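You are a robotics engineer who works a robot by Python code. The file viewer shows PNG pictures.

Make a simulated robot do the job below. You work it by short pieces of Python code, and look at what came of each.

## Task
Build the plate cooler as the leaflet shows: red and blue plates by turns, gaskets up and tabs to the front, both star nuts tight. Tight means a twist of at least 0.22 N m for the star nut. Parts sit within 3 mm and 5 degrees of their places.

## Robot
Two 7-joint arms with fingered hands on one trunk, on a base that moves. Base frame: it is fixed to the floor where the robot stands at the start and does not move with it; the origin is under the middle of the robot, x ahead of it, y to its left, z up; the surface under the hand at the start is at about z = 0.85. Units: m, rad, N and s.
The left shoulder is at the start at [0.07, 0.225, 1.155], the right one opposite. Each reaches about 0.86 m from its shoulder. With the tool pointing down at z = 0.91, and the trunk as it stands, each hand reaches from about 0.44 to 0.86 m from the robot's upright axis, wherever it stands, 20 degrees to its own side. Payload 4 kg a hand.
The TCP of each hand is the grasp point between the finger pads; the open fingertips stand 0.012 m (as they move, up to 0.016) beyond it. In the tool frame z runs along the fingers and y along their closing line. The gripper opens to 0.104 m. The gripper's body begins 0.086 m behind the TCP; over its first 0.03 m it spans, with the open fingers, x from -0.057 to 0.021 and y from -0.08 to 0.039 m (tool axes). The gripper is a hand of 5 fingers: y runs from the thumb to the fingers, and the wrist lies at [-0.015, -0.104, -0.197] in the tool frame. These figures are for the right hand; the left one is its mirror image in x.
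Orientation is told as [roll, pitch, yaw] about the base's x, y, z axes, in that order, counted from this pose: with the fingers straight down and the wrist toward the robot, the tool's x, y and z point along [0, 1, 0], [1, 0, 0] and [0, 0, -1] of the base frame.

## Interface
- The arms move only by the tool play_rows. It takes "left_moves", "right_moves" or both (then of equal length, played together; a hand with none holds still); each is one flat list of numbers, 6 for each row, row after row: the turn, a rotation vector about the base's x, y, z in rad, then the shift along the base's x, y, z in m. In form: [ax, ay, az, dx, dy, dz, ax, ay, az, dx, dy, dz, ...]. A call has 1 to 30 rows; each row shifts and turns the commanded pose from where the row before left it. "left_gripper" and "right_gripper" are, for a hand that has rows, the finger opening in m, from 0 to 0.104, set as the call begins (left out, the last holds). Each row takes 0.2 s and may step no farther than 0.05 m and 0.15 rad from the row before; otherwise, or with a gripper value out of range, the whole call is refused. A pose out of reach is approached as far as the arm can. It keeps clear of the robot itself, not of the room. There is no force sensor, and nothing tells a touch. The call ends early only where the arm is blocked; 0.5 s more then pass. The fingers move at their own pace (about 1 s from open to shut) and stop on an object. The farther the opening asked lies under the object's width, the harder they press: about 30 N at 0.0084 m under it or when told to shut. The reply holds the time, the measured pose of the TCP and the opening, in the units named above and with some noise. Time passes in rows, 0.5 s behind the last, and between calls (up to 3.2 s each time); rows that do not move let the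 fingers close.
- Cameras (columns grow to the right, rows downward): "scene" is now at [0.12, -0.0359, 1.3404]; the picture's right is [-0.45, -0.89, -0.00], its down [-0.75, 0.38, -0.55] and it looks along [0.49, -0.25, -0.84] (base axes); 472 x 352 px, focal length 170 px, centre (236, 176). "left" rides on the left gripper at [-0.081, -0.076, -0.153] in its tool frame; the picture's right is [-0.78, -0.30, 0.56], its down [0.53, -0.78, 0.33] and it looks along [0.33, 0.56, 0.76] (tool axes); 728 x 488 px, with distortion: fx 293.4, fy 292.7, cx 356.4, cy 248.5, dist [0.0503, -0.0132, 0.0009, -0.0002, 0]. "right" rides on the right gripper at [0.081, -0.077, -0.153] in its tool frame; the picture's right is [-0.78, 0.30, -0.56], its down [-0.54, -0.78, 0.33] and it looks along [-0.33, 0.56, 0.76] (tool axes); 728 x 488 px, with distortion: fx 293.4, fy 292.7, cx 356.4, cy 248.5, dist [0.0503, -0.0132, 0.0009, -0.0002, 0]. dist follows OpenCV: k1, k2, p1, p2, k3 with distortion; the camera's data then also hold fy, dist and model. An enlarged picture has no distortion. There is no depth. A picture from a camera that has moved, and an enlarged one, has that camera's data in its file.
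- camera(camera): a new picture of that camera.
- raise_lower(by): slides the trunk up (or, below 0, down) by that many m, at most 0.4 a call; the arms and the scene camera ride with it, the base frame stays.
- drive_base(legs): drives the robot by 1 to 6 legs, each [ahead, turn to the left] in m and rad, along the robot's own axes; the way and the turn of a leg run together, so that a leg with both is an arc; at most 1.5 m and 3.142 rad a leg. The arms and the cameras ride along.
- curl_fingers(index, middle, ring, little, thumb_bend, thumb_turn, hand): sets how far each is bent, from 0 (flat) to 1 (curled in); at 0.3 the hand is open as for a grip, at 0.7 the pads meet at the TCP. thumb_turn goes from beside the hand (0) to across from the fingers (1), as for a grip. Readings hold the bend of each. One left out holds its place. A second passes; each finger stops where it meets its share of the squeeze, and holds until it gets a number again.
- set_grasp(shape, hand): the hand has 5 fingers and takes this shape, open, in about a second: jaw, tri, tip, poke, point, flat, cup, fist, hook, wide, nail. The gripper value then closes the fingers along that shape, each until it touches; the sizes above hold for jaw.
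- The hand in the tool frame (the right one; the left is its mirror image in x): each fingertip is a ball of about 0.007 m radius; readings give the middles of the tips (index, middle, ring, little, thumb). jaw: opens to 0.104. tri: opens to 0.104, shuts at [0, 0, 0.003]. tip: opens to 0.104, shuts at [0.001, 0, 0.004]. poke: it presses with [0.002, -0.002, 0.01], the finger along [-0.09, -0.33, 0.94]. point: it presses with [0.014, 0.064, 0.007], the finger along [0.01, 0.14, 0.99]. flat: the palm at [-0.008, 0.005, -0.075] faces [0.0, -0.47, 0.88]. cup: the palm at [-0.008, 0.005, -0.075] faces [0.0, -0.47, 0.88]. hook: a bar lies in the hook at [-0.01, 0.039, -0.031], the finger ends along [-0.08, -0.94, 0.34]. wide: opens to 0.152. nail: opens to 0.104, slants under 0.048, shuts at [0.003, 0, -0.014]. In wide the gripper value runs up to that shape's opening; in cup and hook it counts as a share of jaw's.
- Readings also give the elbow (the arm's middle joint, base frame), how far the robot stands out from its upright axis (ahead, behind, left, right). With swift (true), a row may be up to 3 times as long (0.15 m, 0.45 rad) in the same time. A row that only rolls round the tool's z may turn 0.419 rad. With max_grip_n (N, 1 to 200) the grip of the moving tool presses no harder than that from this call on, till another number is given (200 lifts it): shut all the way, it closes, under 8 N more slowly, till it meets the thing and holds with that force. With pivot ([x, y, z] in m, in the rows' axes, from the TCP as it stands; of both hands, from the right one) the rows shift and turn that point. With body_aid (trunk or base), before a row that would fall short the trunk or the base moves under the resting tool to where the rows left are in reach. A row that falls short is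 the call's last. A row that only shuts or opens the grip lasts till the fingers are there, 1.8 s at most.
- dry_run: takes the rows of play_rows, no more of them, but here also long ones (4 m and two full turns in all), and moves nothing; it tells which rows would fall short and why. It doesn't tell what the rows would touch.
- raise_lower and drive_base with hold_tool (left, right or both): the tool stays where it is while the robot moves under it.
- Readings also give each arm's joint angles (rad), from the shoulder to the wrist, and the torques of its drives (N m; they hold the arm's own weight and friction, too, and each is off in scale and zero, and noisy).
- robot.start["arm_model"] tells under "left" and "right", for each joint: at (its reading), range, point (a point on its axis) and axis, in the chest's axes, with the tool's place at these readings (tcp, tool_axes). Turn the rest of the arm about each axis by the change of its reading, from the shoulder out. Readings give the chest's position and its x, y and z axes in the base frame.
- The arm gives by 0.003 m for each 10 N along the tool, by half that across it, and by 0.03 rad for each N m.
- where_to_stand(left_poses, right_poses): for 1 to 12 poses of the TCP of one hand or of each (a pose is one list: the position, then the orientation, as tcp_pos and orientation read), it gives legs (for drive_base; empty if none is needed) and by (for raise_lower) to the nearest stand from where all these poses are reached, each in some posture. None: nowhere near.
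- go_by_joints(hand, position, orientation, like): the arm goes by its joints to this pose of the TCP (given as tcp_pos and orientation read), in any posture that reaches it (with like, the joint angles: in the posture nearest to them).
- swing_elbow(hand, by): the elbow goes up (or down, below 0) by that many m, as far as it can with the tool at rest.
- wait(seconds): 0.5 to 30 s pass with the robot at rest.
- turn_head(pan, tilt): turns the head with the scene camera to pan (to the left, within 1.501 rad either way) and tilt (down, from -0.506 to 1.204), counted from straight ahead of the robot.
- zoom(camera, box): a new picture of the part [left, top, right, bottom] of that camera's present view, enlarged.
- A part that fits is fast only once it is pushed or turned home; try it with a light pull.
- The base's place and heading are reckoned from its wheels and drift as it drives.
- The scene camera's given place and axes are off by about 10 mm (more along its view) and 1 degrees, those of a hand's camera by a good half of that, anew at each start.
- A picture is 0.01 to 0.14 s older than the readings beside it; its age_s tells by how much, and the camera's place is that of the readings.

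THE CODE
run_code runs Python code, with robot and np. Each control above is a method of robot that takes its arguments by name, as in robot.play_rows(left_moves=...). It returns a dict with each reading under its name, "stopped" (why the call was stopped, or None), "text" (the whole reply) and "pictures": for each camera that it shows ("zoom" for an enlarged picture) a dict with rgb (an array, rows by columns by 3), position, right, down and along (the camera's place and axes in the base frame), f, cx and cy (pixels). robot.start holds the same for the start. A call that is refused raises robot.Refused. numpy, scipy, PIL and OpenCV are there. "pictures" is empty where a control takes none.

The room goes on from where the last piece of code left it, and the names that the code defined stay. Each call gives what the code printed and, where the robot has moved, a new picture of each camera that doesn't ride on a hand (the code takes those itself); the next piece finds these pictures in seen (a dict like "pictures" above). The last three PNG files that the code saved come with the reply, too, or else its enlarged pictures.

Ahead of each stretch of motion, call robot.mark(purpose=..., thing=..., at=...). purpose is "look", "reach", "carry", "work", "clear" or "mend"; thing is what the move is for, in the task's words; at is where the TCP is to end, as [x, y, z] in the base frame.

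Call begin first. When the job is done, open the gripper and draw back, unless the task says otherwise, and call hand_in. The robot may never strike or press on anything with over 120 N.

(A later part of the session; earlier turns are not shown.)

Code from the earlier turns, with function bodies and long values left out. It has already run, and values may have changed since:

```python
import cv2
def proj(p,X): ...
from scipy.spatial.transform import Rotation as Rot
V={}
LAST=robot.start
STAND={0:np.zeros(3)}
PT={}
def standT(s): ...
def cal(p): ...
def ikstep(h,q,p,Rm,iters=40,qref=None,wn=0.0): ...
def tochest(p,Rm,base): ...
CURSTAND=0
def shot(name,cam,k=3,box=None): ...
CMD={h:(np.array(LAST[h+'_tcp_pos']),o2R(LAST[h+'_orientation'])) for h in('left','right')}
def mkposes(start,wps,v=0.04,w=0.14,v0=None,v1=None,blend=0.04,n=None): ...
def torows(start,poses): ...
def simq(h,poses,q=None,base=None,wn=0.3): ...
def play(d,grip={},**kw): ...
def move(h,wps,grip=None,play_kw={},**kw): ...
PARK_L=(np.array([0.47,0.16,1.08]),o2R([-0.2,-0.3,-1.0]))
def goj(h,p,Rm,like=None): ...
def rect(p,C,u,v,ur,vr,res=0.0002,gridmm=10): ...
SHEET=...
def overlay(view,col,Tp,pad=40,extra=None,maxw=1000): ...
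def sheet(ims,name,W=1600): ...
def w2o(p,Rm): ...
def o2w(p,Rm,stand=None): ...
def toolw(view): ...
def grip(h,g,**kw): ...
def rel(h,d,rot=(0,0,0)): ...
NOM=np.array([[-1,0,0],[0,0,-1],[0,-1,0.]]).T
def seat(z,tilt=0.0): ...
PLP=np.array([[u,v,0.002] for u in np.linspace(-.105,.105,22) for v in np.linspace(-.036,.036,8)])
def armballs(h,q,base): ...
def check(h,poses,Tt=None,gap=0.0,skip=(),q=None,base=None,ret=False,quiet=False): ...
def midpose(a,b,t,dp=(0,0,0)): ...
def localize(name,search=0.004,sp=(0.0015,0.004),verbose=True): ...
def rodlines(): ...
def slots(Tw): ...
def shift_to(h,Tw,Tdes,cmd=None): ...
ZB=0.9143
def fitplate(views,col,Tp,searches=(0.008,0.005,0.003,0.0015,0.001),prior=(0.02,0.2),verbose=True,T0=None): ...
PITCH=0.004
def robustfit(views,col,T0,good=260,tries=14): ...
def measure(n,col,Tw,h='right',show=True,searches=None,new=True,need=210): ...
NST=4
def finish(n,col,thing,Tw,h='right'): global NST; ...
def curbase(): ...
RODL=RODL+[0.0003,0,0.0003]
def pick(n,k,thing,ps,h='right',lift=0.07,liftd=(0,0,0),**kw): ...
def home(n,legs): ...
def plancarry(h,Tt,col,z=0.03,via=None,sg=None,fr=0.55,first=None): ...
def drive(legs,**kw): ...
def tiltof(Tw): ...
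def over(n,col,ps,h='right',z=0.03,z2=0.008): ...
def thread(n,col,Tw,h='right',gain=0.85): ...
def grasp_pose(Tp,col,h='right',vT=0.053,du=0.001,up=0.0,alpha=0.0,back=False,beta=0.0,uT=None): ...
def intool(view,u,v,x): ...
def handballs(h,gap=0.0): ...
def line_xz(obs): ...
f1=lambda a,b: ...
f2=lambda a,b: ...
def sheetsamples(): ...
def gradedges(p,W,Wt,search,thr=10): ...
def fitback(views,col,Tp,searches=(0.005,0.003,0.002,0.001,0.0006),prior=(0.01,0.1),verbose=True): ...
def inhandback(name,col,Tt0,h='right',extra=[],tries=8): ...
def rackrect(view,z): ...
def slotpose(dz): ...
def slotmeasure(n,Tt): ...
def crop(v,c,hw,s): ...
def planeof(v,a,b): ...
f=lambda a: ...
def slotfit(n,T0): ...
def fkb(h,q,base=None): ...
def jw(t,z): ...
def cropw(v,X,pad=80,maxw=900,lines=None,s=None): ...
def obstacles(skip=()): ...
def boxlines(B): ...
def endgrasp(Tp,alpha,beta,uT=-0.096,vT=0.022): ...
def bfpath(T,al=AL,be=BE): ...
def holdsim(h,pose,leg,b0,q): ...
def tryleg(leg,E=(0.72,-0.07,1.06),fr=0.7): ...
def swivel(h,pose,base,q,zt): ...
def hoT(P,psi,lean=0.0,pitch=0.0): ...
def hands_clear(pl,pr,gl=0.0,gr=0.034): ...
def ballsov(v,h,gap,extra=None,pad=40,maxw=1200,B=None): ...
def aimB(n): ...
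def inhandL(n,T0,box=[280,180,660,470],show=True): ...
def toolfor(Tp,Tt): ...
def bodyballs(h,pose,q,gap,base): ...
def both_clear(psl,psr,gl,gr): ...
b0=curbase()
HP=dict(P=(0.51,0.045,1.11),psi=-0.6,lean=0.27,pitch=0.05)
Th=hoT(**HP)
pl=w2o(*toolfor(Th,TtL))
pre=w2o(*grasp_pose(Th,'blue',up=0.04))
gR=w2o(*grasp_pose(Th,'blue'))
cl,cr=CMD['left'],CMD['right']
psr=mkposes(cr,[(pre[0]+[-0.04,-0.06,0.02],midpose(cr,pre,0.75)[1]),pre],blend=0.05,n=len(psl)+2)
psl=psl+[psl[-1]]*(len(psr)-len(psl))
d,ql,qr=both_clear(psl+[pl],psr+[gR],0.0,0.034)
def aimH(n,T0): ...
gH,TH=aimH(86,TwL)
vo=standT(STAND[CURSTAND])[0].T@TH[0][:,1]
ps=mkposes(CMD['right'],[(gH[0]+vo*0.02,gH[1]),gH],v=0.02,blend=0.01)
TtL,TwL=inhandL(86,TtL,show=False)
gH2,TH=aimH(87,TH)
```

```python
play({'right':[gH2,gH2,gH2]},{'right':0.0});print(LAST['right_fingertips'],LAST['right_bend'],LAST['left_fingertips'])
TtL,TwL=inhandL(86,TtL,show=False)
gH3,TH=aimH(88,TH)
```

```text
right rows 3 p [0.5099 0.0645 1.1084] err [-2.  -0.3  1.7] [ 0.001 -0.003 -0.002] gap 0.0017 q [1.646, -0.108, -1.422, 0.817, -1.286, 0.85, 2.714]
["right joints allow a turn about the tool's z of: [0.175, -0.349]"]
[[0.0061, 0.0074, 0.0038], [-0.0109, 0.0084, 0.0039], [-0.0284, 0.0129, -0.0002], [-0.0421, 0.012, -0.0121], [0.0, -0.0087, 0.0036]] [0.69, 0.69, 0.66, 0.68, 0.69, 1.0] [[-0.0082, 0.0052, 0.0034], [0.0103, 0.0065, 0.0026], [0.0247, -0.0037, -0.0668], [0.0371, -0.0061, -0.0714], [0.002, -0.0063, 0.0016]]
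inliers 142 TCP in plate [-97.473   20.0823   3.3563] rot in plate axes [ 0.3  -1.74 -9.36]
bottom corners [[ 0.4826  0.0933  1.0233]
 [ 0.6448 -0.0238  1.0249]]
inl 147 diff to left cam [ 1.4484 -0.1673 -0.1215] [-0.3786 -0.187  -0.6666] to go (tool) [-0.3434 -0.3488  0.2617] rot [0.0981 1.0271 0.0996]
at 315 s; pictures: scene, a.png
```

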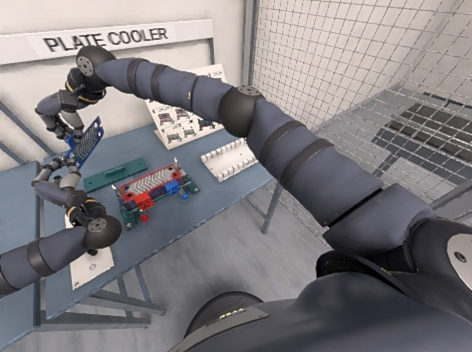

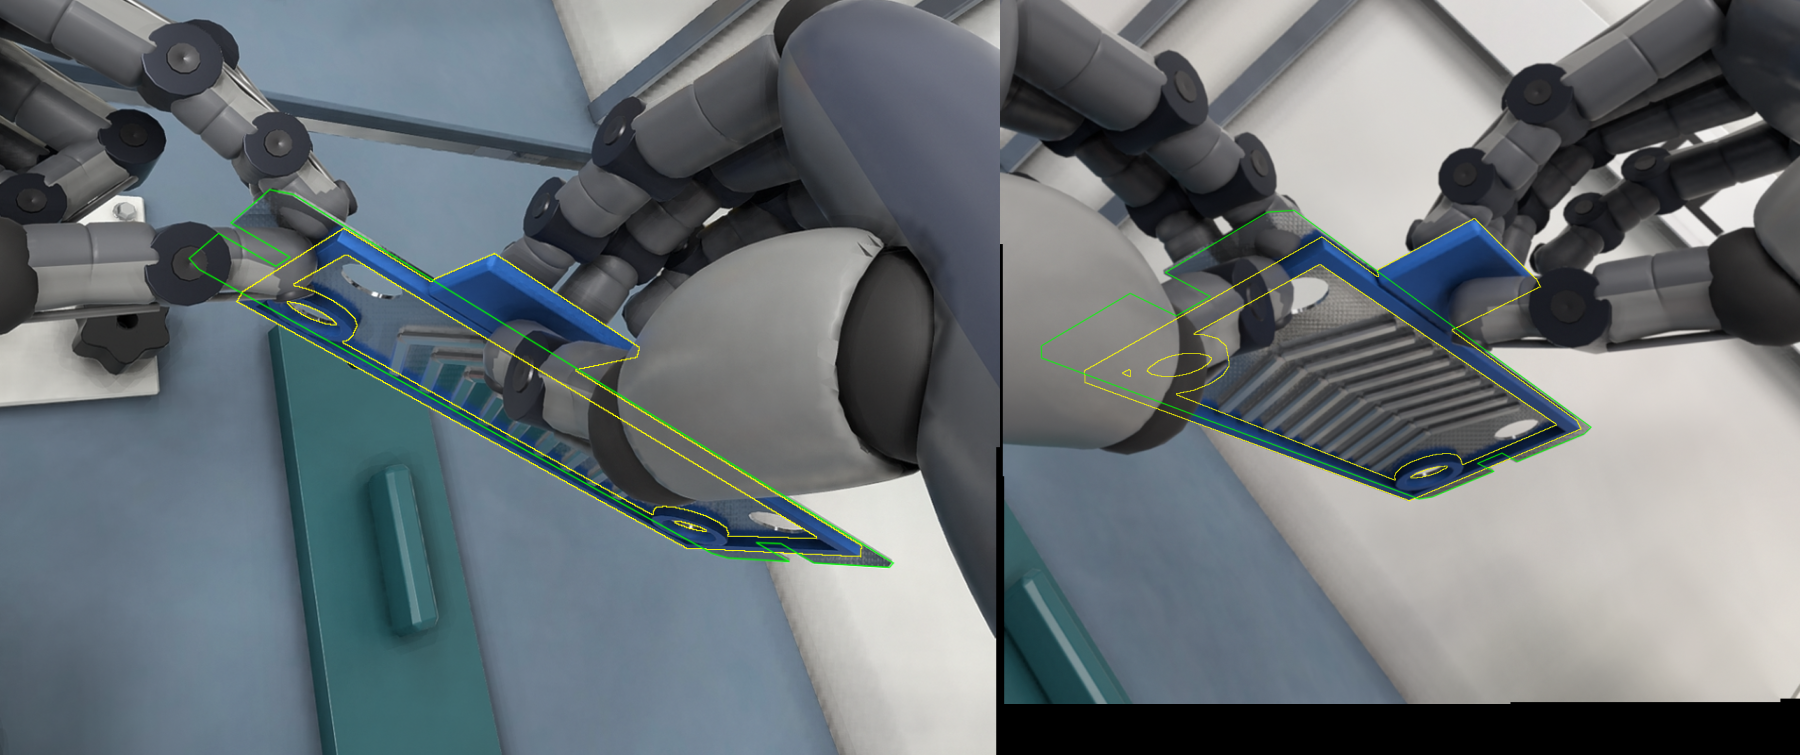

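```python
uo=standT(STAND[CURSTAND])[0].T@TH[0][:,0]
out=rel('left',-uo*0.035+[0,0.005,0])
robot.mark(purpose='clear',thing='blue plate 6 (left hand lets go)',at=out[0].tolist())
grip('left',0.025)
move('left',[out],v=0.02,v0=0.008,v1=0.015)
tl=toolw('r88');T0=(tl[1].T@TH[0],tl[1].T@(TH[1]-tl[0]))
shot('r89','right',3,[0,60,520,488]);tl=toolw('r89')
Tw,s=robustfit(['r89'],'blue',(tl[1]@T0[0],tl[0]+tl[1]@T0[1]),good=130);Tt=(tl[1].T@Tw[0],tl[1].T@(Tw[1]-tl[0]))
print('inliers',s,'TCP in plate',-Tt[0].T@Tt[1]*1e3,'rot',np.round(np.degrees(Rot.from_matrix(Tt[0]@NOM.T).as_rotvec()),2),LAST['right_fingertips'])
sheet([overlay('r89','blue',Tw,150,maxw=900)],'a.png');print(PARK_L)
```

```text
left rows 1 p [0.4717 0.101  1.0747] err [ 0.9  1.1 -0.9] [-0.004 -0.002 -0.004] gap 0.026 q [1.098, 0.846, -1.623, 2.075, 2.487, 1.794, 0.0]
["left joints allow a turn about the tool's z of: [3.316, -1.222]"]
tips [[-0.0086, 0.0198, 0.004], [0.0081, 0.019, 0.0028], [0.0247, -0.0061, -0.0576], [0.0369, -0.0084, -0.0638], [-0.0002, -0.0205, 0.0031]] bend [0.6, 0.61, 0.96, 0.97, 0.59, 1.0]
left rows 3 p [0.443  0.1248 1.0768] err [1.3 0.5 1.2] [-0.004 -0.002 -0.004] gap 0.0261 q [0.937, 0.935, -1.487, 2.197, 2.395, 1.778, -0.072]
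["left joints allow a turn about the tool's z of: [5.934, -0.698]"]
inliers 158 TCP in plate [-43.6838  52.3909   3.5697] rot [12.35  3.75  2.75] [[0.0061, 0.0074, 0.0038], [-0.0084, 0.0072, 0.0043], [-0.0281, 0.0017, -0.0006], [-0.0434, 0.0036, -0.0114], [0.001, -0.0056, 0.0025]]
(array([0.47, 0.16, 1.08]), array([[ 0.8564,  0.5162, -0.0107],
       [ 0.4801, -0.8039, -0.3511],
       [-0.1898,  0.2955, -0.9363]]))
at 317 s; pictures: scene, a.png
```

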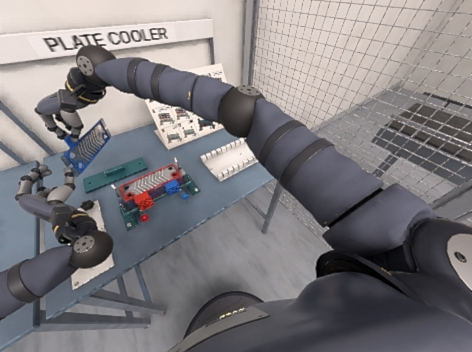

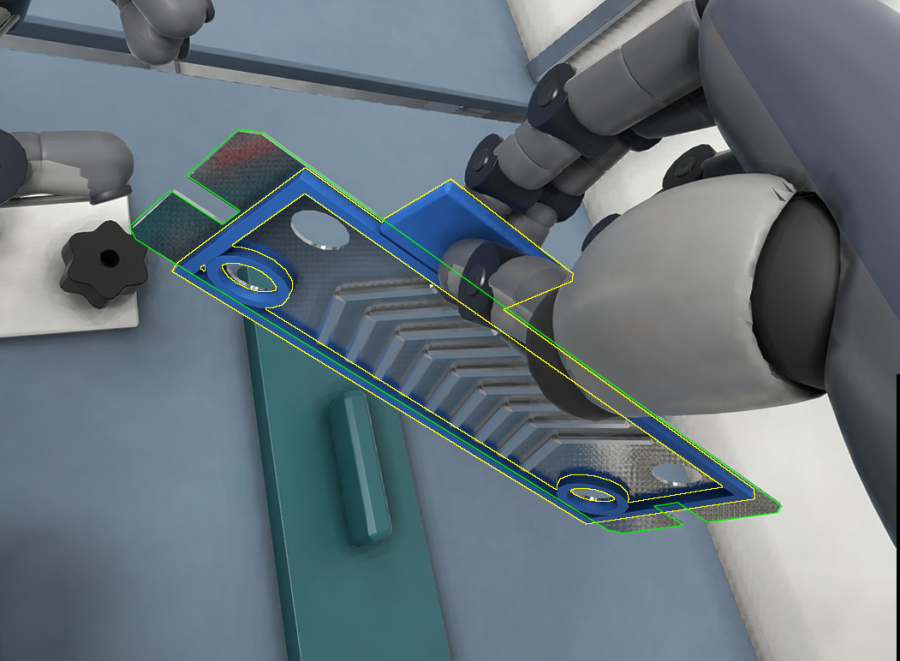

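```python
cl,cr=CMD['left'],CMD['right']
psr=plancarry('right',Tt,'blue',via=(0.43,-0.09,1.15),sg=None,fr=0.55)
psl=mkposes(cl,[(np.array([0.43,0.19,1.09]),midpose(cl,PARK_L,0.35)[1]),PARK_L],blend=0.05,n=len(psr)-2);psl=[cl]*(len(psr)-len(psl))+psl
print(len(psl),len(psr))
ql_=check('left',psl,None,gap=0.03)
d,ql,qr=both_clear(psl,psr,0.03,0.0);print(d)
dp=[]
for a,b,(q1,_) in zip(psl,psr,ql):
    A=bodyballs('left',a,q1,0.03,curbase());P=(PLP@Tt[0].T+Tt[1])@b[1].T+b[0];dp.append((np.linalg.norm(A[:,None,:3]-P[None],axis=2)-A[:,None,3]).min())
print(np.round(np.array(dp)*1e3))
print(robot.dry_run(left_moves=torows(cl,psl).ravel().tolist(),right_moves=torows(cr,psr).ravel().tolist())['text'].split('\n')[:2])
```

```text
rows 22 near: [('plate', 'rodL', 28, 21), ('plate', 'other', 30, 0), ('plate', 'rodR', 33, 21)]
  ik err max 0.0000 margin 0.30 q end [ 1.83  0.28 -1.89  2.15 -2.3   1.35  1.74]
every row is in reach
22 22
rows 22 near: [('hand', 'other', 25, 21)]
  ik err max 0.0000 margin 0.21 q end [ 1.3   1.22 -1.11  1.61 -1.09  0.98  2.68]
[ 72.  75.  87. 101. 117. 135. 157. 180. 197. 202. 205. 204. 200. 198.
 200. 205. 206. 210. 216. 221. 227. 229.]
[ 16.  27.  54.  85. 118. 151. 186. 218. 243. 246. 240. 221. 194. 167.
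 143. 124. 112. 103.  95.  90.  90.  95.]
['every row is in reach', 'left fingertips at the last pose, as now bent (base frame): [[0.473, 0.139, 1.084], [0.487, 0.147, 1.082], [0.489, 0.197, 1.126], [0.498, 0.205, 1.129], [0.459, 0.176, 1.071]]']
at 317 s; pictures: scene
```

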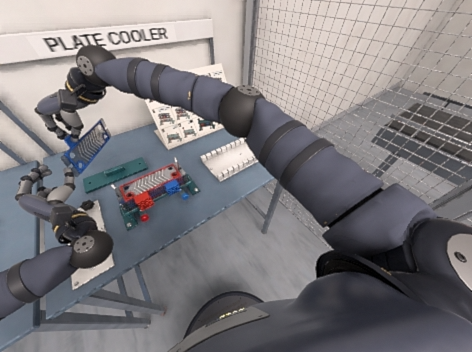

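```python
qa=np.array(LAST['left_joint angles']);qb,e=ikstep('left',np.array([1.02,1.11,-0.70,1.6,1.88,-1.12,-0.4]),*tochest(*PARK_L,curbase()));print(np.round(qb,2),e)
def jpath(h,qa,qb,n,pa,pb,ease=True):
    fa,fb=fkb(h,qa),fkb(h,qb);out=[]
    for s in np.arange(1,n+1)/n:
        t=0.6*s+0.4*(3*s*s-2*s**3) if ease else s;p,Rm=fkb(h,qa*(1-t)+qb*t)
        dr=Rot.from_matrix(pa[1]@fa[1].T).as_rotvec()*(1-t)+Rot.from_matrix(pb[1]@fb[1].T).as_rotvec()*t
        out.append((p+(pa[0]-fa[0])*(1-t)+(pb[0]-fb[0])*t,Rot.from_rotvec(dr).as_matrix()@Rm))
    return out
psl=jpath('left',qa,qb,22,cl,PARK_L);rw=torows(cl,psl);print(np.linalg.norm(rw[:,:3],axis=1).max(),np.linalg.norm(rw[:,3:],axis=1).max())
print(np.round([p for p,_ in psl[::3]],3))
ql_=check('left',psl,None,gap=0.03)
d,ql,qr=both_clear(psl,psr,0.03,0.0);print(d)
dp=[]
for a,b,(q1,_) in zip(psl,psr,ql):
    A=bodyballs('left',a,q1,0.03,curbase());P=(PLP@Tt[0].T+Tt[1])@b[1].T+b[0];dp.append((np.linalg.norm(A[:,None,:3]-P[None],axis=2)-A[:,None,3]).min())
print(np.round(np.array(dp)*1e3))
```

```text
[ 1.01  1.13 -0.7   1.61  1.88 -1.11 -0.39] 3.083458069306681e-07
0.12177813930386801 0.02071484576681499
[[0.45  0.113 1.084]
 [0.472 0.073 1.114]
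 [0.486 0.033 1.14 ]
 [0.49  0.008 1.149]
 [0.491 0.013 1.136]
 [0.489 0.049 1.112]
 [0.482 0.105 1.091]
 [0.47  0.16  1.08 ]]
rows 22 near: [('hand', 'other', -20, 12)]
  ik err max 0.0000 margin 0.33 q end [ 0.94  1.09 -0.59  1.61  1.83 -1.16 -0.38]
[ 59.  46.  34.  23.  16.  16.  19.  25.  32.  45.  58.  68.  77.  90.
 106. 124. 142. 162. 182. 200. 217. 229.]
[ 7.  2. 10. 22. 35. 42. 46. 50. 55. 50. 45. 37. 21.  8.  5. 10. 18. 28.
 43. 60. 78. 95.]
at 317 s; pictures: none, as the robot has not moved
```

```python
def clear2(psl,qls,prs,qr_):
    out=[];P=(PLP@Tt[0].T+Tt[1])@prs[1].T+prs[0];B=np.vstack([bodyballs('right',prs,qr_,0.0,curbase()),np.c_[P,np.full(len(P),0.002)]])
    for a,q1 in zip(psl,qls):
        A=bodyballs('left',a,q1,0.03,curbase());out.append((np.linalg.norm(A[:,None,:3]-B[None,:,:3],axis=2)-A[:,None,3]-B[None,:,3]).min())
    return np.round(np.array(out)*1e3)
qrs=simq('right',psr)
print('left still, right carries',[clear2([cl],[qa],psr[i],qrs[i][0])[0] for i in range(0,22,2)])
qq=[qa*(1-t)+qb*t for t in np.linspace(0,1,12)]
print('then left by joints',clear2([fkb('left',q_) for q_ in qq],qq,psr[-1],qrs[-1][0]))
mid=(cl[0]+[-0.01,0.09,0.02],cl[1]);qm=simq('left',mkposes(cl,[mid]),wn=0.1)[-1][0];qq=[qm*(1-t)+qb*t for t in np.linspace(0,1,12)]
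print(np.round(qm,2),'after shift',clear2([fkb('left',q_) for q_ in qq],qq,psr[-1],qrs[-1][0]))
```

```text
left still, right carries [np.float64(14.0), np.float64(45.0), np.float64(85.0), np.float64(111.0), np.float64(134.0), np.float64(145.0), np.float64(123.0), np.float64(97.0), np.float64(74.0), np.float64(43.0), np.float64(32.0)]
then left by joints [37. 33. 29. 36. 48. 63. 65. 63. 58. 55. 74. 93.]
[ 0.77  1.26 -1.32  2.33  2.4   1.61  0.04] after shift [128. 107.  90.  81.  76.  72.  67.  62.  57.  63.  77.  93.]
at 317 s; pictures: none, as the robot has not moved
```

```python
mid=(cl[0]+[0.0,0.08,0.015],cl[1]);psl=mkposes(cl,[mid],v=0.015);psl=psl+[psl[-1]]*(len(psr)-len(psl))
robot.mark(purpose='carry',thing='blue plate 6',at=[0.339,-0.11,0.94+NST*PITCH])
play({'left':psl,'right':psr})
PK=(np.array([0.47,0.175,1.08]),PARK_L[1]);qb,e=ikstep('left',qb,*tochest(*PK,curbase()))
goj('left',*PK,like=qb)
Tw=measure(90,'blue',seat(RODL[2]+0.03))
```

```text
left rows 22 p [0.4419 0.2049 1.0916] err [0.2 0.6 1. ] [-0.004 -0.002 -0.004] gap 0.0261 q [0.899, 1.222, -1.45, 2.288, 2.424, 1.635, 0.063]
right rows 22 p [ 0.3417 -0.0918  1.0432] err [-1.   0.   1.8] [-0.001  0.004  0.   ] gap 0.0007 q [1.96, 0.23, -1.997, 2.155, -2.253, 1.257, 1.834]
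["left joints allow a turn about the tool's z of: [3.316, -0.524]", "right joints allow a turn about the tool's z of: [3.142, -1.047]"]
left p [0.4702 0.175  1.0787] err [ 0.2  0.  -1.3] [-0.002 -0.    -0.   ] q [0.97, 1.147, -0.648, 1.595, 1.899, -1.14, -0.428] 326.3
r90 marks 36 near ['cvHR'] med px 0.13 d [-1.  -0.9  0.8  1.7  1.  -1.3]
l90 marks 73 near ['cvHR', 'bLF', 'bLR'] med px 0.07 d [-0.2  1.3 -0.2 -1.9 -1.1 -0.6]
inliers 315 L du -0.94 dv 0.31 dz 5.5 | R du 0.45 dv 1.19 dz 29.2 | tilt deg 10.4
TCP in plate [-45.1735  54.1882   2.5011] rot [-2.65  3.98 -2.87]
at 326 s; pictures: scene, a.png
```

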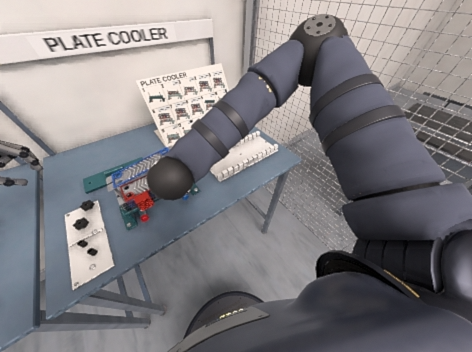

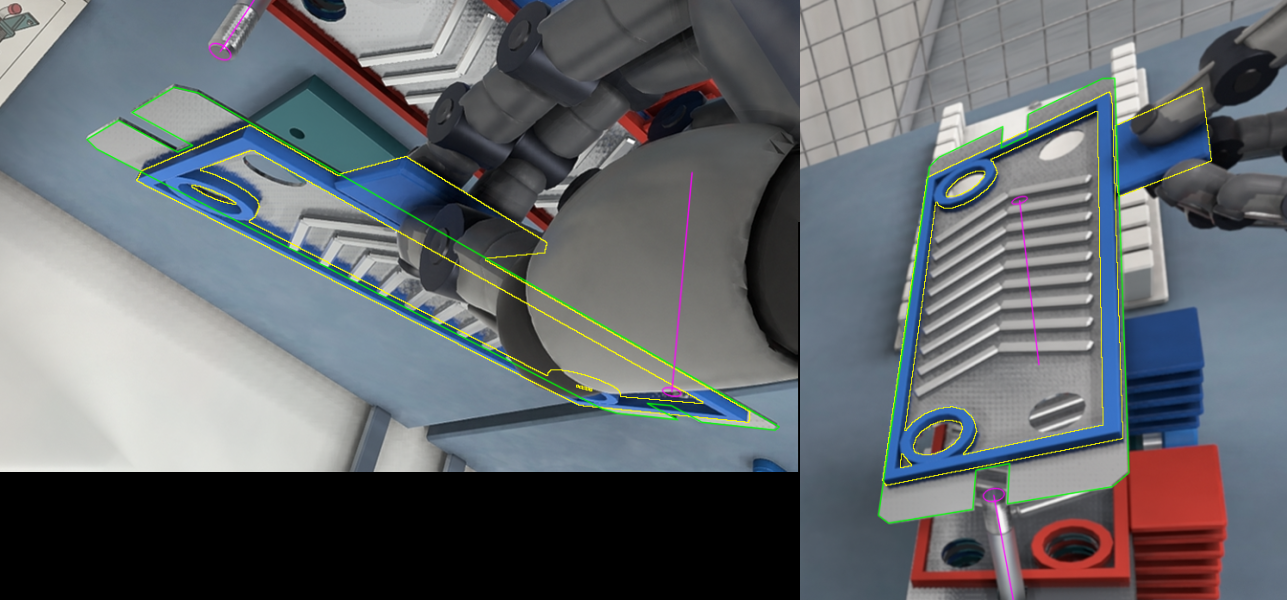

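```python
D=seat(RODL[2]+0.009,tiltof(Tw)*0.7)
move('right',[shift_to('right',Tw,D)],v=0.02,w=0.06)
Tw=measure(91,'blue',D)
```

```text
right rows 4 p [ 0.3394 -0.0934  1.0214] err [-3.3  0.1  0.5] [ 0.006 -0.002  0.003] gap 0.0007 q [1.85, 0.279, -2.065, 2.217, -2.585, 1.255, 2.023]
["right joints allow a turn about the tool's z of: [3.491, -1.222]"]
r91 marks 34 near ['cvHR'] med px 0.16 d [ 0.8  0.7 -1.4  2.7  0.9 -1.4]
l91 marks 73 near ['cvHR', 'bLF', 'bLR'] med px 0.06 d [-0.8 -0.  -0.7 -0.2 -0.6 -2.5]
inliers 348 L du -0.13 dv -0.16 dz 6.7 | R du -0.27 dv 0.33 dz 9.3 | tilt deg 3.5
TCP in plate [-45.021   54.0783   2.2804] rot [-2.83  4.33 -3.79]
at 327 s; pictures: scene, a.png
```

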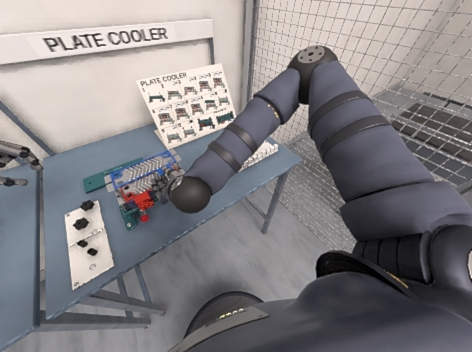

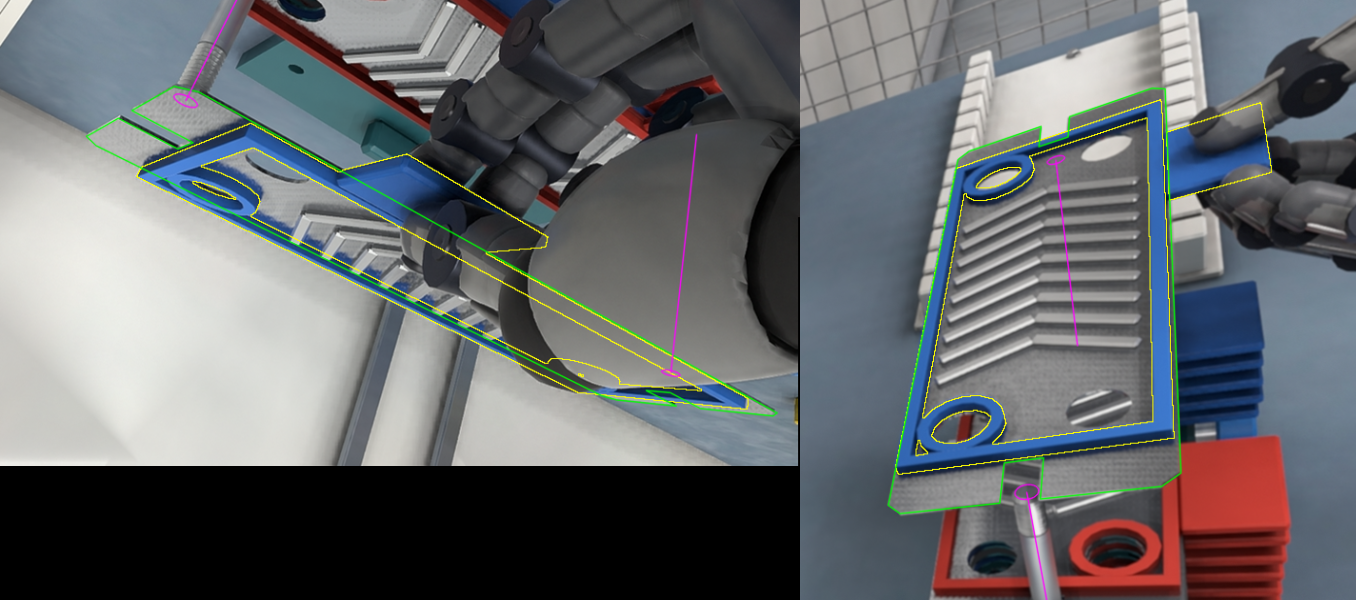

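```python
D=seat(RODL[2]+0.004,tiltof(Tw));a=shift_to('right',Tw,D);a=(a[0]+[-0.0008,0,0],a[1])
move('right',[a],v=0.006,v0=0.004)
Tw=measure(92,'blue',D)
```

```text
right rows 2 p [ 0.3408 -0.0943  1.018 ] err [-1.3 -0.8  1.9] [-0.001  0.001  0.   ] gap 0.0007 q [1.836, 0.283, -2.066, 2.213, -2.599, 1.25, 2.028]
["right joints allow a turn about the tool's z of: [0.524, -1.222]"]
r92 marks 31 near ['cvHR'] med px 0.15 d [-0.1 -0.5  0.2  1.9  1.  -2.7]
l92 marks 73 near ['cvHR', 'bLF', 'bLR'] med px 0.07 d [-0.9  0.2 -0.7 -0.  -0.5 -2.6]
inliers 346 L du 0.14 dv -0.17 dz 3.7 | R du -0.02 dv 0.20 dz 4.2 | tilt deg 3.8
TCP in plate [-45.0561  54.1641   2.3158] rot [-2.9   4.34 -3.87]
at 328 s; pictures: scene, a.png
```

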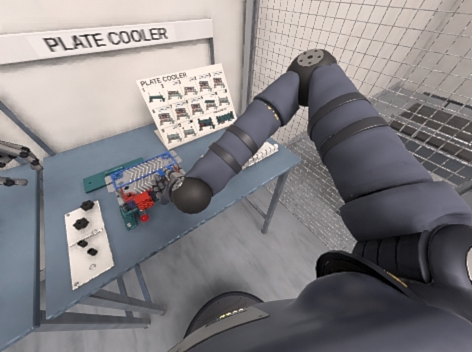

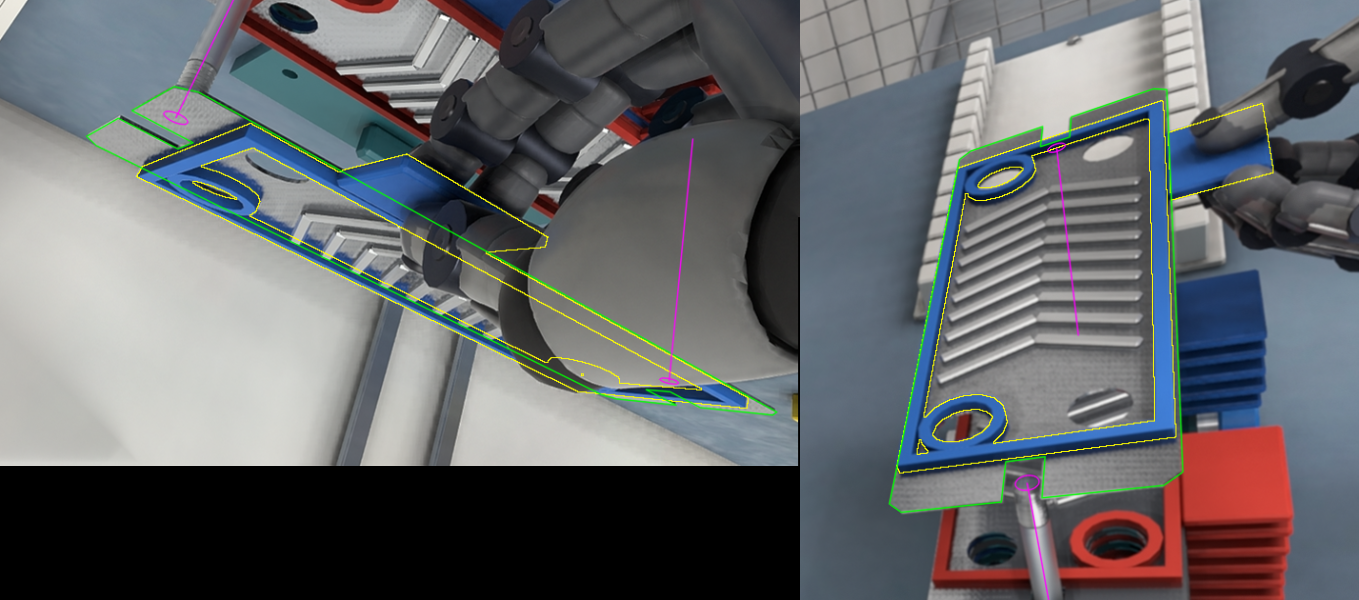

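```python
Tw=thread(93,'blue',Tw,gain=0.8)
```

```text
right rows 4 p [ 0.3421 -0.0941  1.0006] err [-0.1 -0.4  2.8] [ 0.001 -0.002 -0.006] gap 0.0007 q [1.801, 0.271, -2.103, 2.199, -2.66, 1.248, 2.059]
["right joints allow a turn about the tool's z of: [0.349, -1.222]"]
r93 marks 29 near [] med px 0.17 d [-0.5  0.7 -0.2  1.4  0.7 -1.6]
l93 marks 73 near ['cvHR', 'bLF', 'bLR'] med px 0.06 d [-0.8 -0.  -0.8 -0.1 -0.7 -2.4]
inliers 279 L du -1.55 dv 0.22 dz -13.6 | R du -1.71 dv -0.27 dz -13.6 | tilt deg 3.4
TCP in plate [-43.6316  53.859    2.1444] rot [-2.94  4.08 -4.03]
at 329 s; pictures: scene, a.png
```

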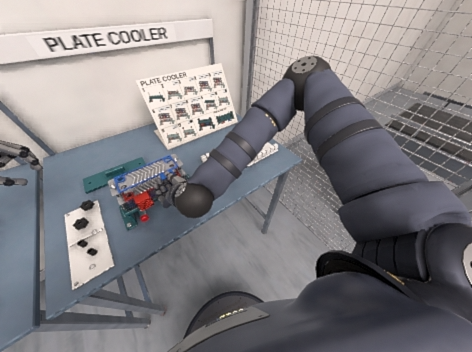

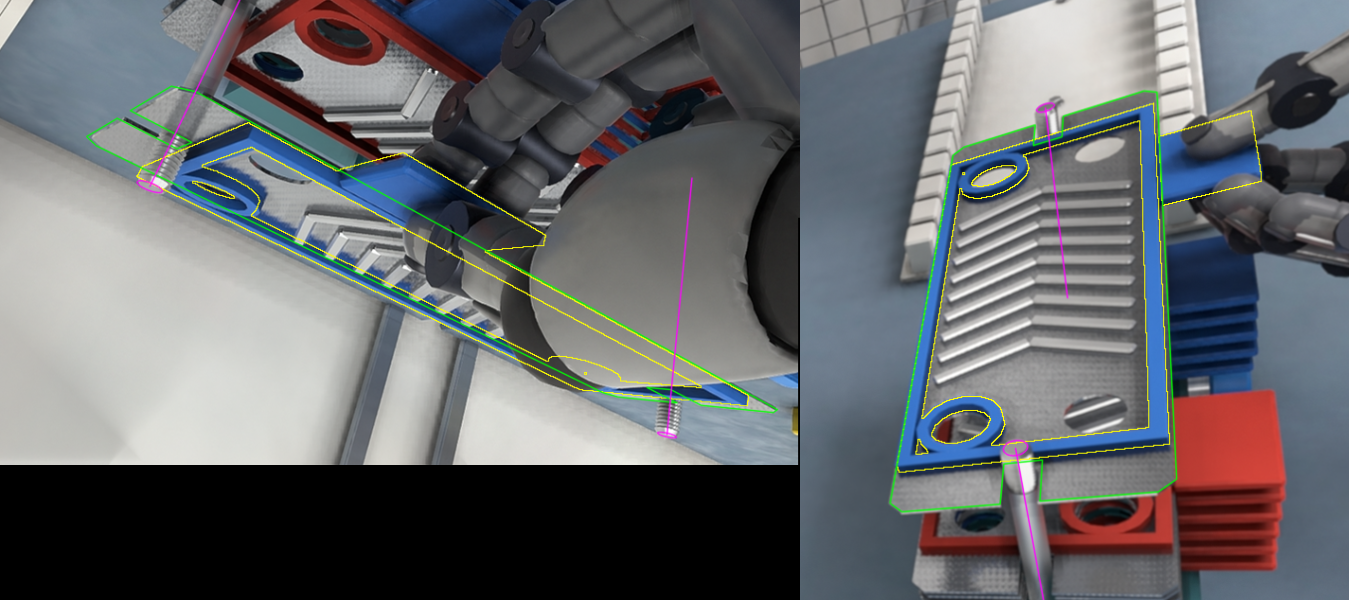

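```python
Tw=(Tw[0],Tw[1]+Tw[0][:,0]*0.001)
finish(94,'blue','blue plate 6',Tw);print(NST)
```

```text
tilt 17.0 clear 0.005781573573498955 every row is in reach
right rows 5 p [ 0.3419 -0.0933  0.9908] err [-2.5 -0.3  2.2] [ 0.001 -0.003 -0.004] gap 0.0005 q [1.871, 0.286, -2.049, 2.119, -2.295, 1.079, 1.878]
["right joints allow a turn about the tool's z of: [2.967, -1.222]"]
right rows 1 p [ 0.3426 -0.0931  0.9904] err [-1.8 -0.1  1.8] [ 0.001 -0.003 -0.002] gap 0.0088 q [1.871, 0.284, -2.049, 2.119, -2.295, 1.08, 1.88]
["right joints allow a turn about the tool's z of: [2.967, -1.222]"]
tips [[0.0062, 0.0126, 0.0037], [-0.0145, 0.0131, 0.003], [-0.0285, 0.007, 0.0003], [-0.043, 0.0089, -0.0117], [0.0006, -0.0106, 0.0036]] bend [0.66, 0.65, 0.7, 0.7, 0.67, 1.0]
right rows 3 p [ 0.302  -0.0933  0.9911] err [-2.4 -1.7  2.5] [ 0.001 -0.006 -0.   ] gap 0.011 q [1.869, 0.295, -2.049, 2.25, -2.342, 1.166, 1.979]
["right joints allow a turn about the tool's z of: [3.142, -1.222]"]
l94 marks 15 near ['bLF', 'bLR'] med px 0.10 d [-0.4  0.2 -1.   0.4 -1.4 -2.1]
fit blue n [267] med mm 0.10 inl 230 c [ 0.3931 -0.065   0.9589] u [ 0.0635  0.998  -0.0053] v [-0.998   0.0635  0.0029]
L du 2.96 dv 1.03 dz -49.4 | R du 2.81 dv 0.69 dz -48.7 | tilt deg 0.2
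z over base mm 44.60148180637879
12
at 333 s; pictures: scene, b.png
```

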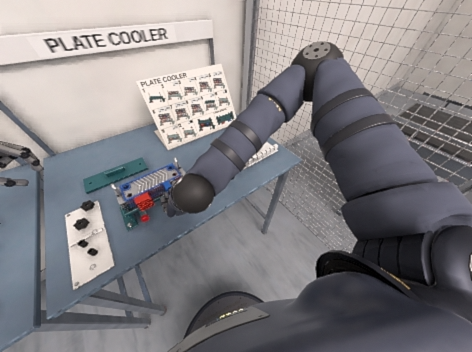

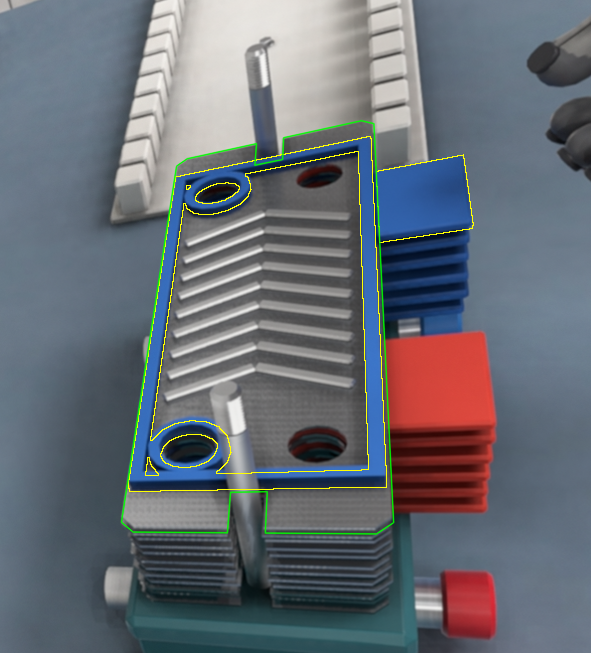

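```python
shot('r95','right',4,[0,0,480,420]);localize('r95');shot('l95','left',4,[400,20,728,400]);localize('l95')
Ts=fitplate(['r95','l95'],'blue',seat(ZB+11*PITCH),searches=(0.004,0.002,0.001,0.0006),prior=(0.01,0.1));slots(Ts)
sheet([overlay('r95','blue',Ts,330,rodlines(),maxw=1200),overlay('l95','blue',Ts,200,rodlines(),maxw=900)],'a.png',2000)
print(SHEET*1e3)
```

```text
r95 marks 13 near [] med px 0.15 d [ 0.5  0.  -0.1  0.3  0.9 -1.2]
l95 marks 14 near ['bLF', 'bLR'] med px 0.13 d [-0.5 -0.  -1.1  0.2 -1.5 -2.1]
fit blue n [123, 254] med mm 0.08 inl 320 c [ 0.393  -0.0664  0.9588] u [0.0629 0.998  0.0028] v [-0.998   0.0629  0.0006]
L du 1.55 dv 1.07 dz -48.8 | R du 1.39 dv 0.62 dz -49.6 | tilt deg 0.0
[[-105.  -32.]
 [-101.  -36.]
 [ 101.  -36.]
 [ 105.  -32.]
 [ 105.   -5.]
 [  89.   -5.]
 [  89.    5.]
 [ 105.    5.]
 [ 105.   32.]
 [ 101.   36.]
 [-101.   36.]
 [-105.   32.]
 [-105.    5.]
 [ -89.    5.]
 [ -89.   -5.]
 [-105.   -5.]]
at 333 s; pictures: a.png
```

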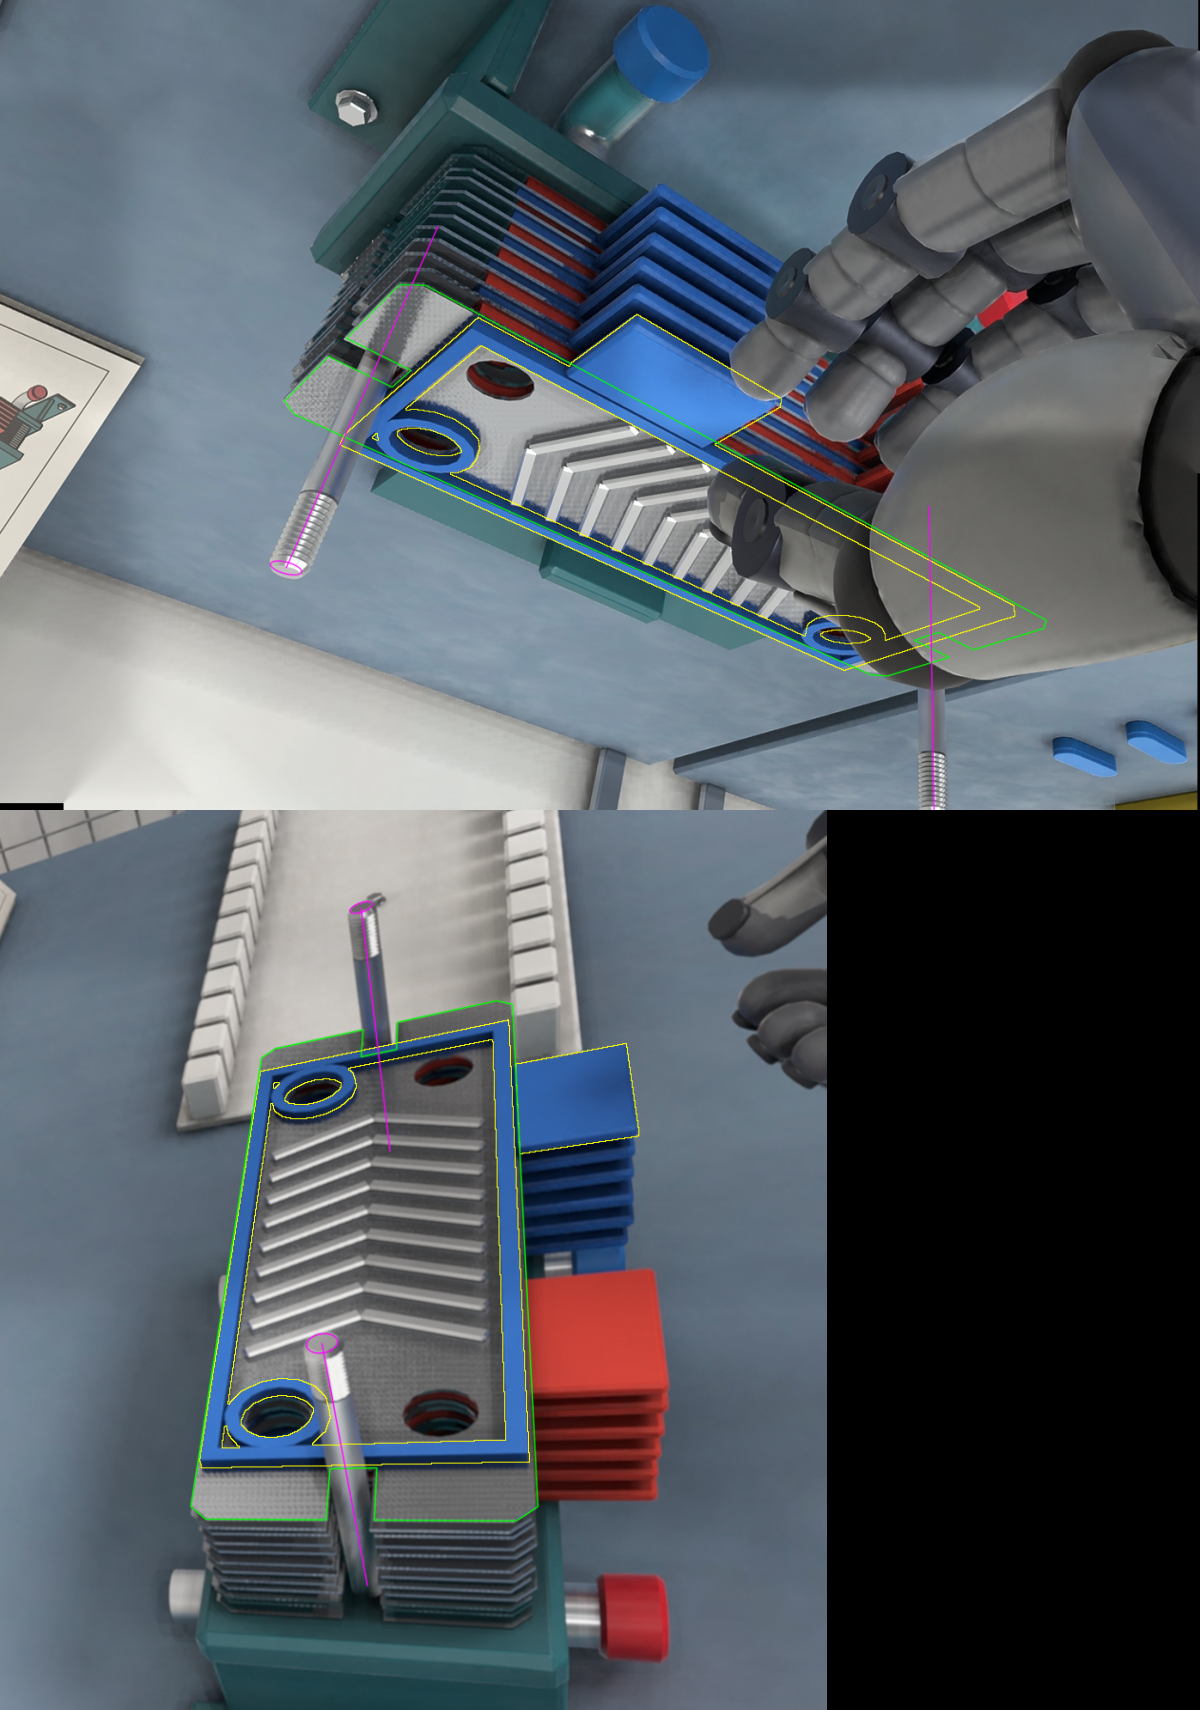

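```python
a,b,c_=PT['lBL'],PT['lTL'],PT['lTR'];e1=(c_-b)/np.linalg.norm(c_-b);e2=b-a;L2=np.linalg.norm(e2);e2=e2-e1*(e2@e1);e2/=np.linalg.norm(e2);L1=np.linalg.norm(c_-b)
cen=a+e1*L1/2+e2*L2*0.3;L=[]
for n_,p in V.items():
    try:
        q=cal(p);uv=proj(q,np.array([cen,cen+e1*0.1,cen-e1*0.1]));H_,W_=p['rgb'].shape[:2];d=cen-q['position']
        if d@q['along']>0 and (uv>0).all() and (uv[:,0]<W_).all() and (uv[:,1]<H_).all():L.append((round(p['f']/np.linalg.norm(d)*abs(np.cross(e1,e2)@d)/np.linalg.norm(d)),n_))
    except Exception:pass
L.sort(reverse=True);print(L[:8])
im=rect(cal(V[L[0][1]]),a,e1,e2,(0,L1),(0,L2*0.62),res=0.00025,gridmm=0);sheet([im],'a.png',2000)
```

```text
[(2585, 'r38'), (1417, 'r48b'), (1414, 'r35b'), (1394, 'r0'), (1376, 'l1'), (1156, 'r80'), (1147, 's0'), (1077, 'r1')]
at 333 s; pictures: a.png
```

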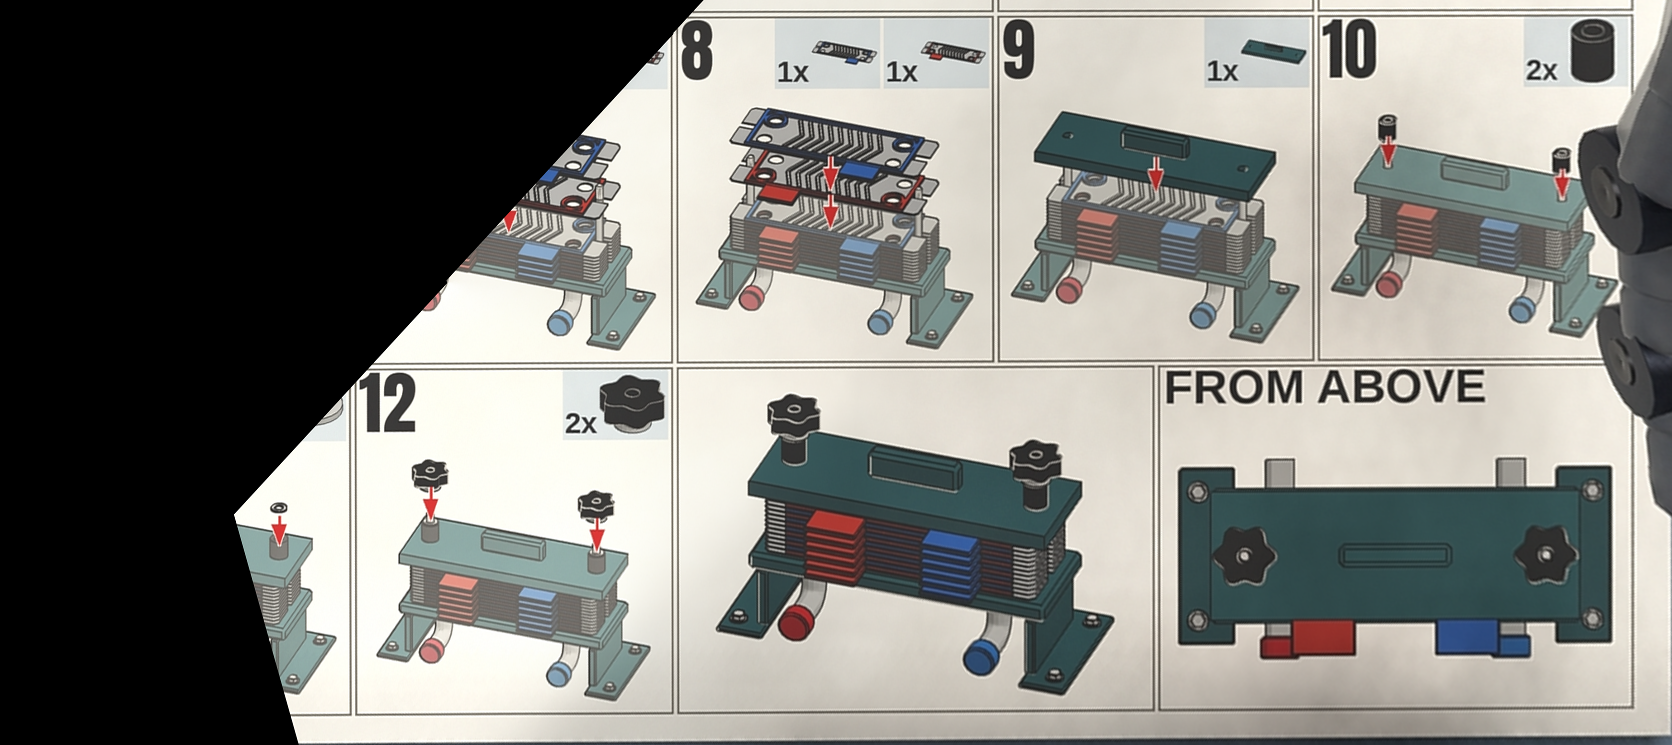

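```python
cL,cR=PT['cvHL'],PT['cvHR'];print(cL,cR,np.linalg.norm(cL-cR))
cu=(cL-cR);cu[2]=0;cu/=np.linalg.norm(cu);cv_=np.cross([0,0,1.],cu);cc=(cL+cR)/2
def seesl(X,n=8,skip=()):
    L=[]
    for n_,p in V.items():
        try:
            q=cal(p);uv=proj(q,np.array(X));H_,W_=p['rgb'].shape[:2];d=np.mean(X,0)-q['position']
            if d@q['along']>0 and (uv>0).all() and (uv[:,0]<W_).all() and (uv[:,1]<H_).all():L.append((round(p['f']/np.linalg.norm(d)/1e3,2),n_,np.round(q['position'],2).tolist()))
        except Exception:pass
    L.sort(reverse=True);return L[:n]
for l in seesl([cc+cu*0.04,cc-cu*0.04],30):print(l)
```

```text
[0.6316 0.1132 0.8612] [ 0.6164 -0.0738  0.8614] 0.18755855946447222
(np.float64(3.31), 'r52', [0.67, 0.04, 1.12])
(np.float64(2.99), 'r52b', [0.66, 0.04, 1.16])
(np.float64(2.48), 'r57', [0.63, 0.11, 1.21])
(np.float64(2.44), 'r51', [0.63, 0.04, 1.23])
(np.float64(2.42), 'r33', [0.58, -0.23, 1.13])
(np.float64(2.32), 'r33b', [0.57, -0.23, 1.15])
(np.float64(2.15), 'r95', [0.17, -0.2, 1.09])
(np.float64(2.01), 'r89', [0.38, 0.0, 1.23])
(np.float64(2.01), 'r88', [0.38, 0.0, 1.23])
(np.float64(2.0), 'r87', [0.38, -0.0, 1.23])
(np.float64(1.99), 'r32', [0.51, -0.23, 1.22])
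(np.float64(1.9), 'l77', [0.38, 0.21, 1.21])
(np.float64(1.9), 'l74', [0.38, 0.21, 1.21])
(np.float64(1.89), 'r9', [0.2, -0.08, 1.04])
(np.float64(1.89), 'l75', [0.38, 0.21, 1.21])
(np.float64(1.89), 'l74b', [0.38, 0.21, 1.21])
(np.float64(1.89), 'l66', [0.38, 0.21, 1.21])
(np.float64(1.88), 'l40', [0.38, 0.22, 1.21])
(np.float64(1.87), 'l93', [0.38, 0.23, 1.21])
(np.float64(1.87), 'l92', [0.38, 0.23, 1.21])
(np.float64(1.87), 'l91', [0.38, 0.23, 1.21])
(np.float64(1.87), 'l42', [0.38, 0.22, 1.21])
(np.float64(1.87), 'l41b', [0.38, 0.22, 1.21])
(np.float64(1.87), 'l41', [0.38, 0.22, 1.21])
(np.float64(1.86), 'l90', [0.38, 0.23, 1.21])
(np.float64(1.86), 'l61', [0.38, 0.23, 1.21])
(np.float64(1.86), 'l60b', [0.38, 0.22, 1.21])
(np.float64(1.86), 'l60', [0.38, 0.22, 1.21])
(np.float64(1.86), 'l59', [0.38, 0.22, 1.21])
(np.float64(1.86), 'l55', [0.38, 0.23, 1.21])
at 333 s; pictures: none, as the robot has not moved
```

```python
ims=[]
for n_ in('r33','r89','r57','l77'):
    im=rect(cal(V[n_]),cc,cu,cv_,(-0.125,0.125),(-0.05,0.05),res=0.00025,gridmm=10);im=np.clip(im.astype(float)*1.5,0,255).astype(np.uint8);cv2.putText(im,n_,(30,30),0,0.8,(255,255,255),2);ims.append(im)
sheet(ims,'a.png',2000)
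```

```text
at 333 s; pictures: a.png
```

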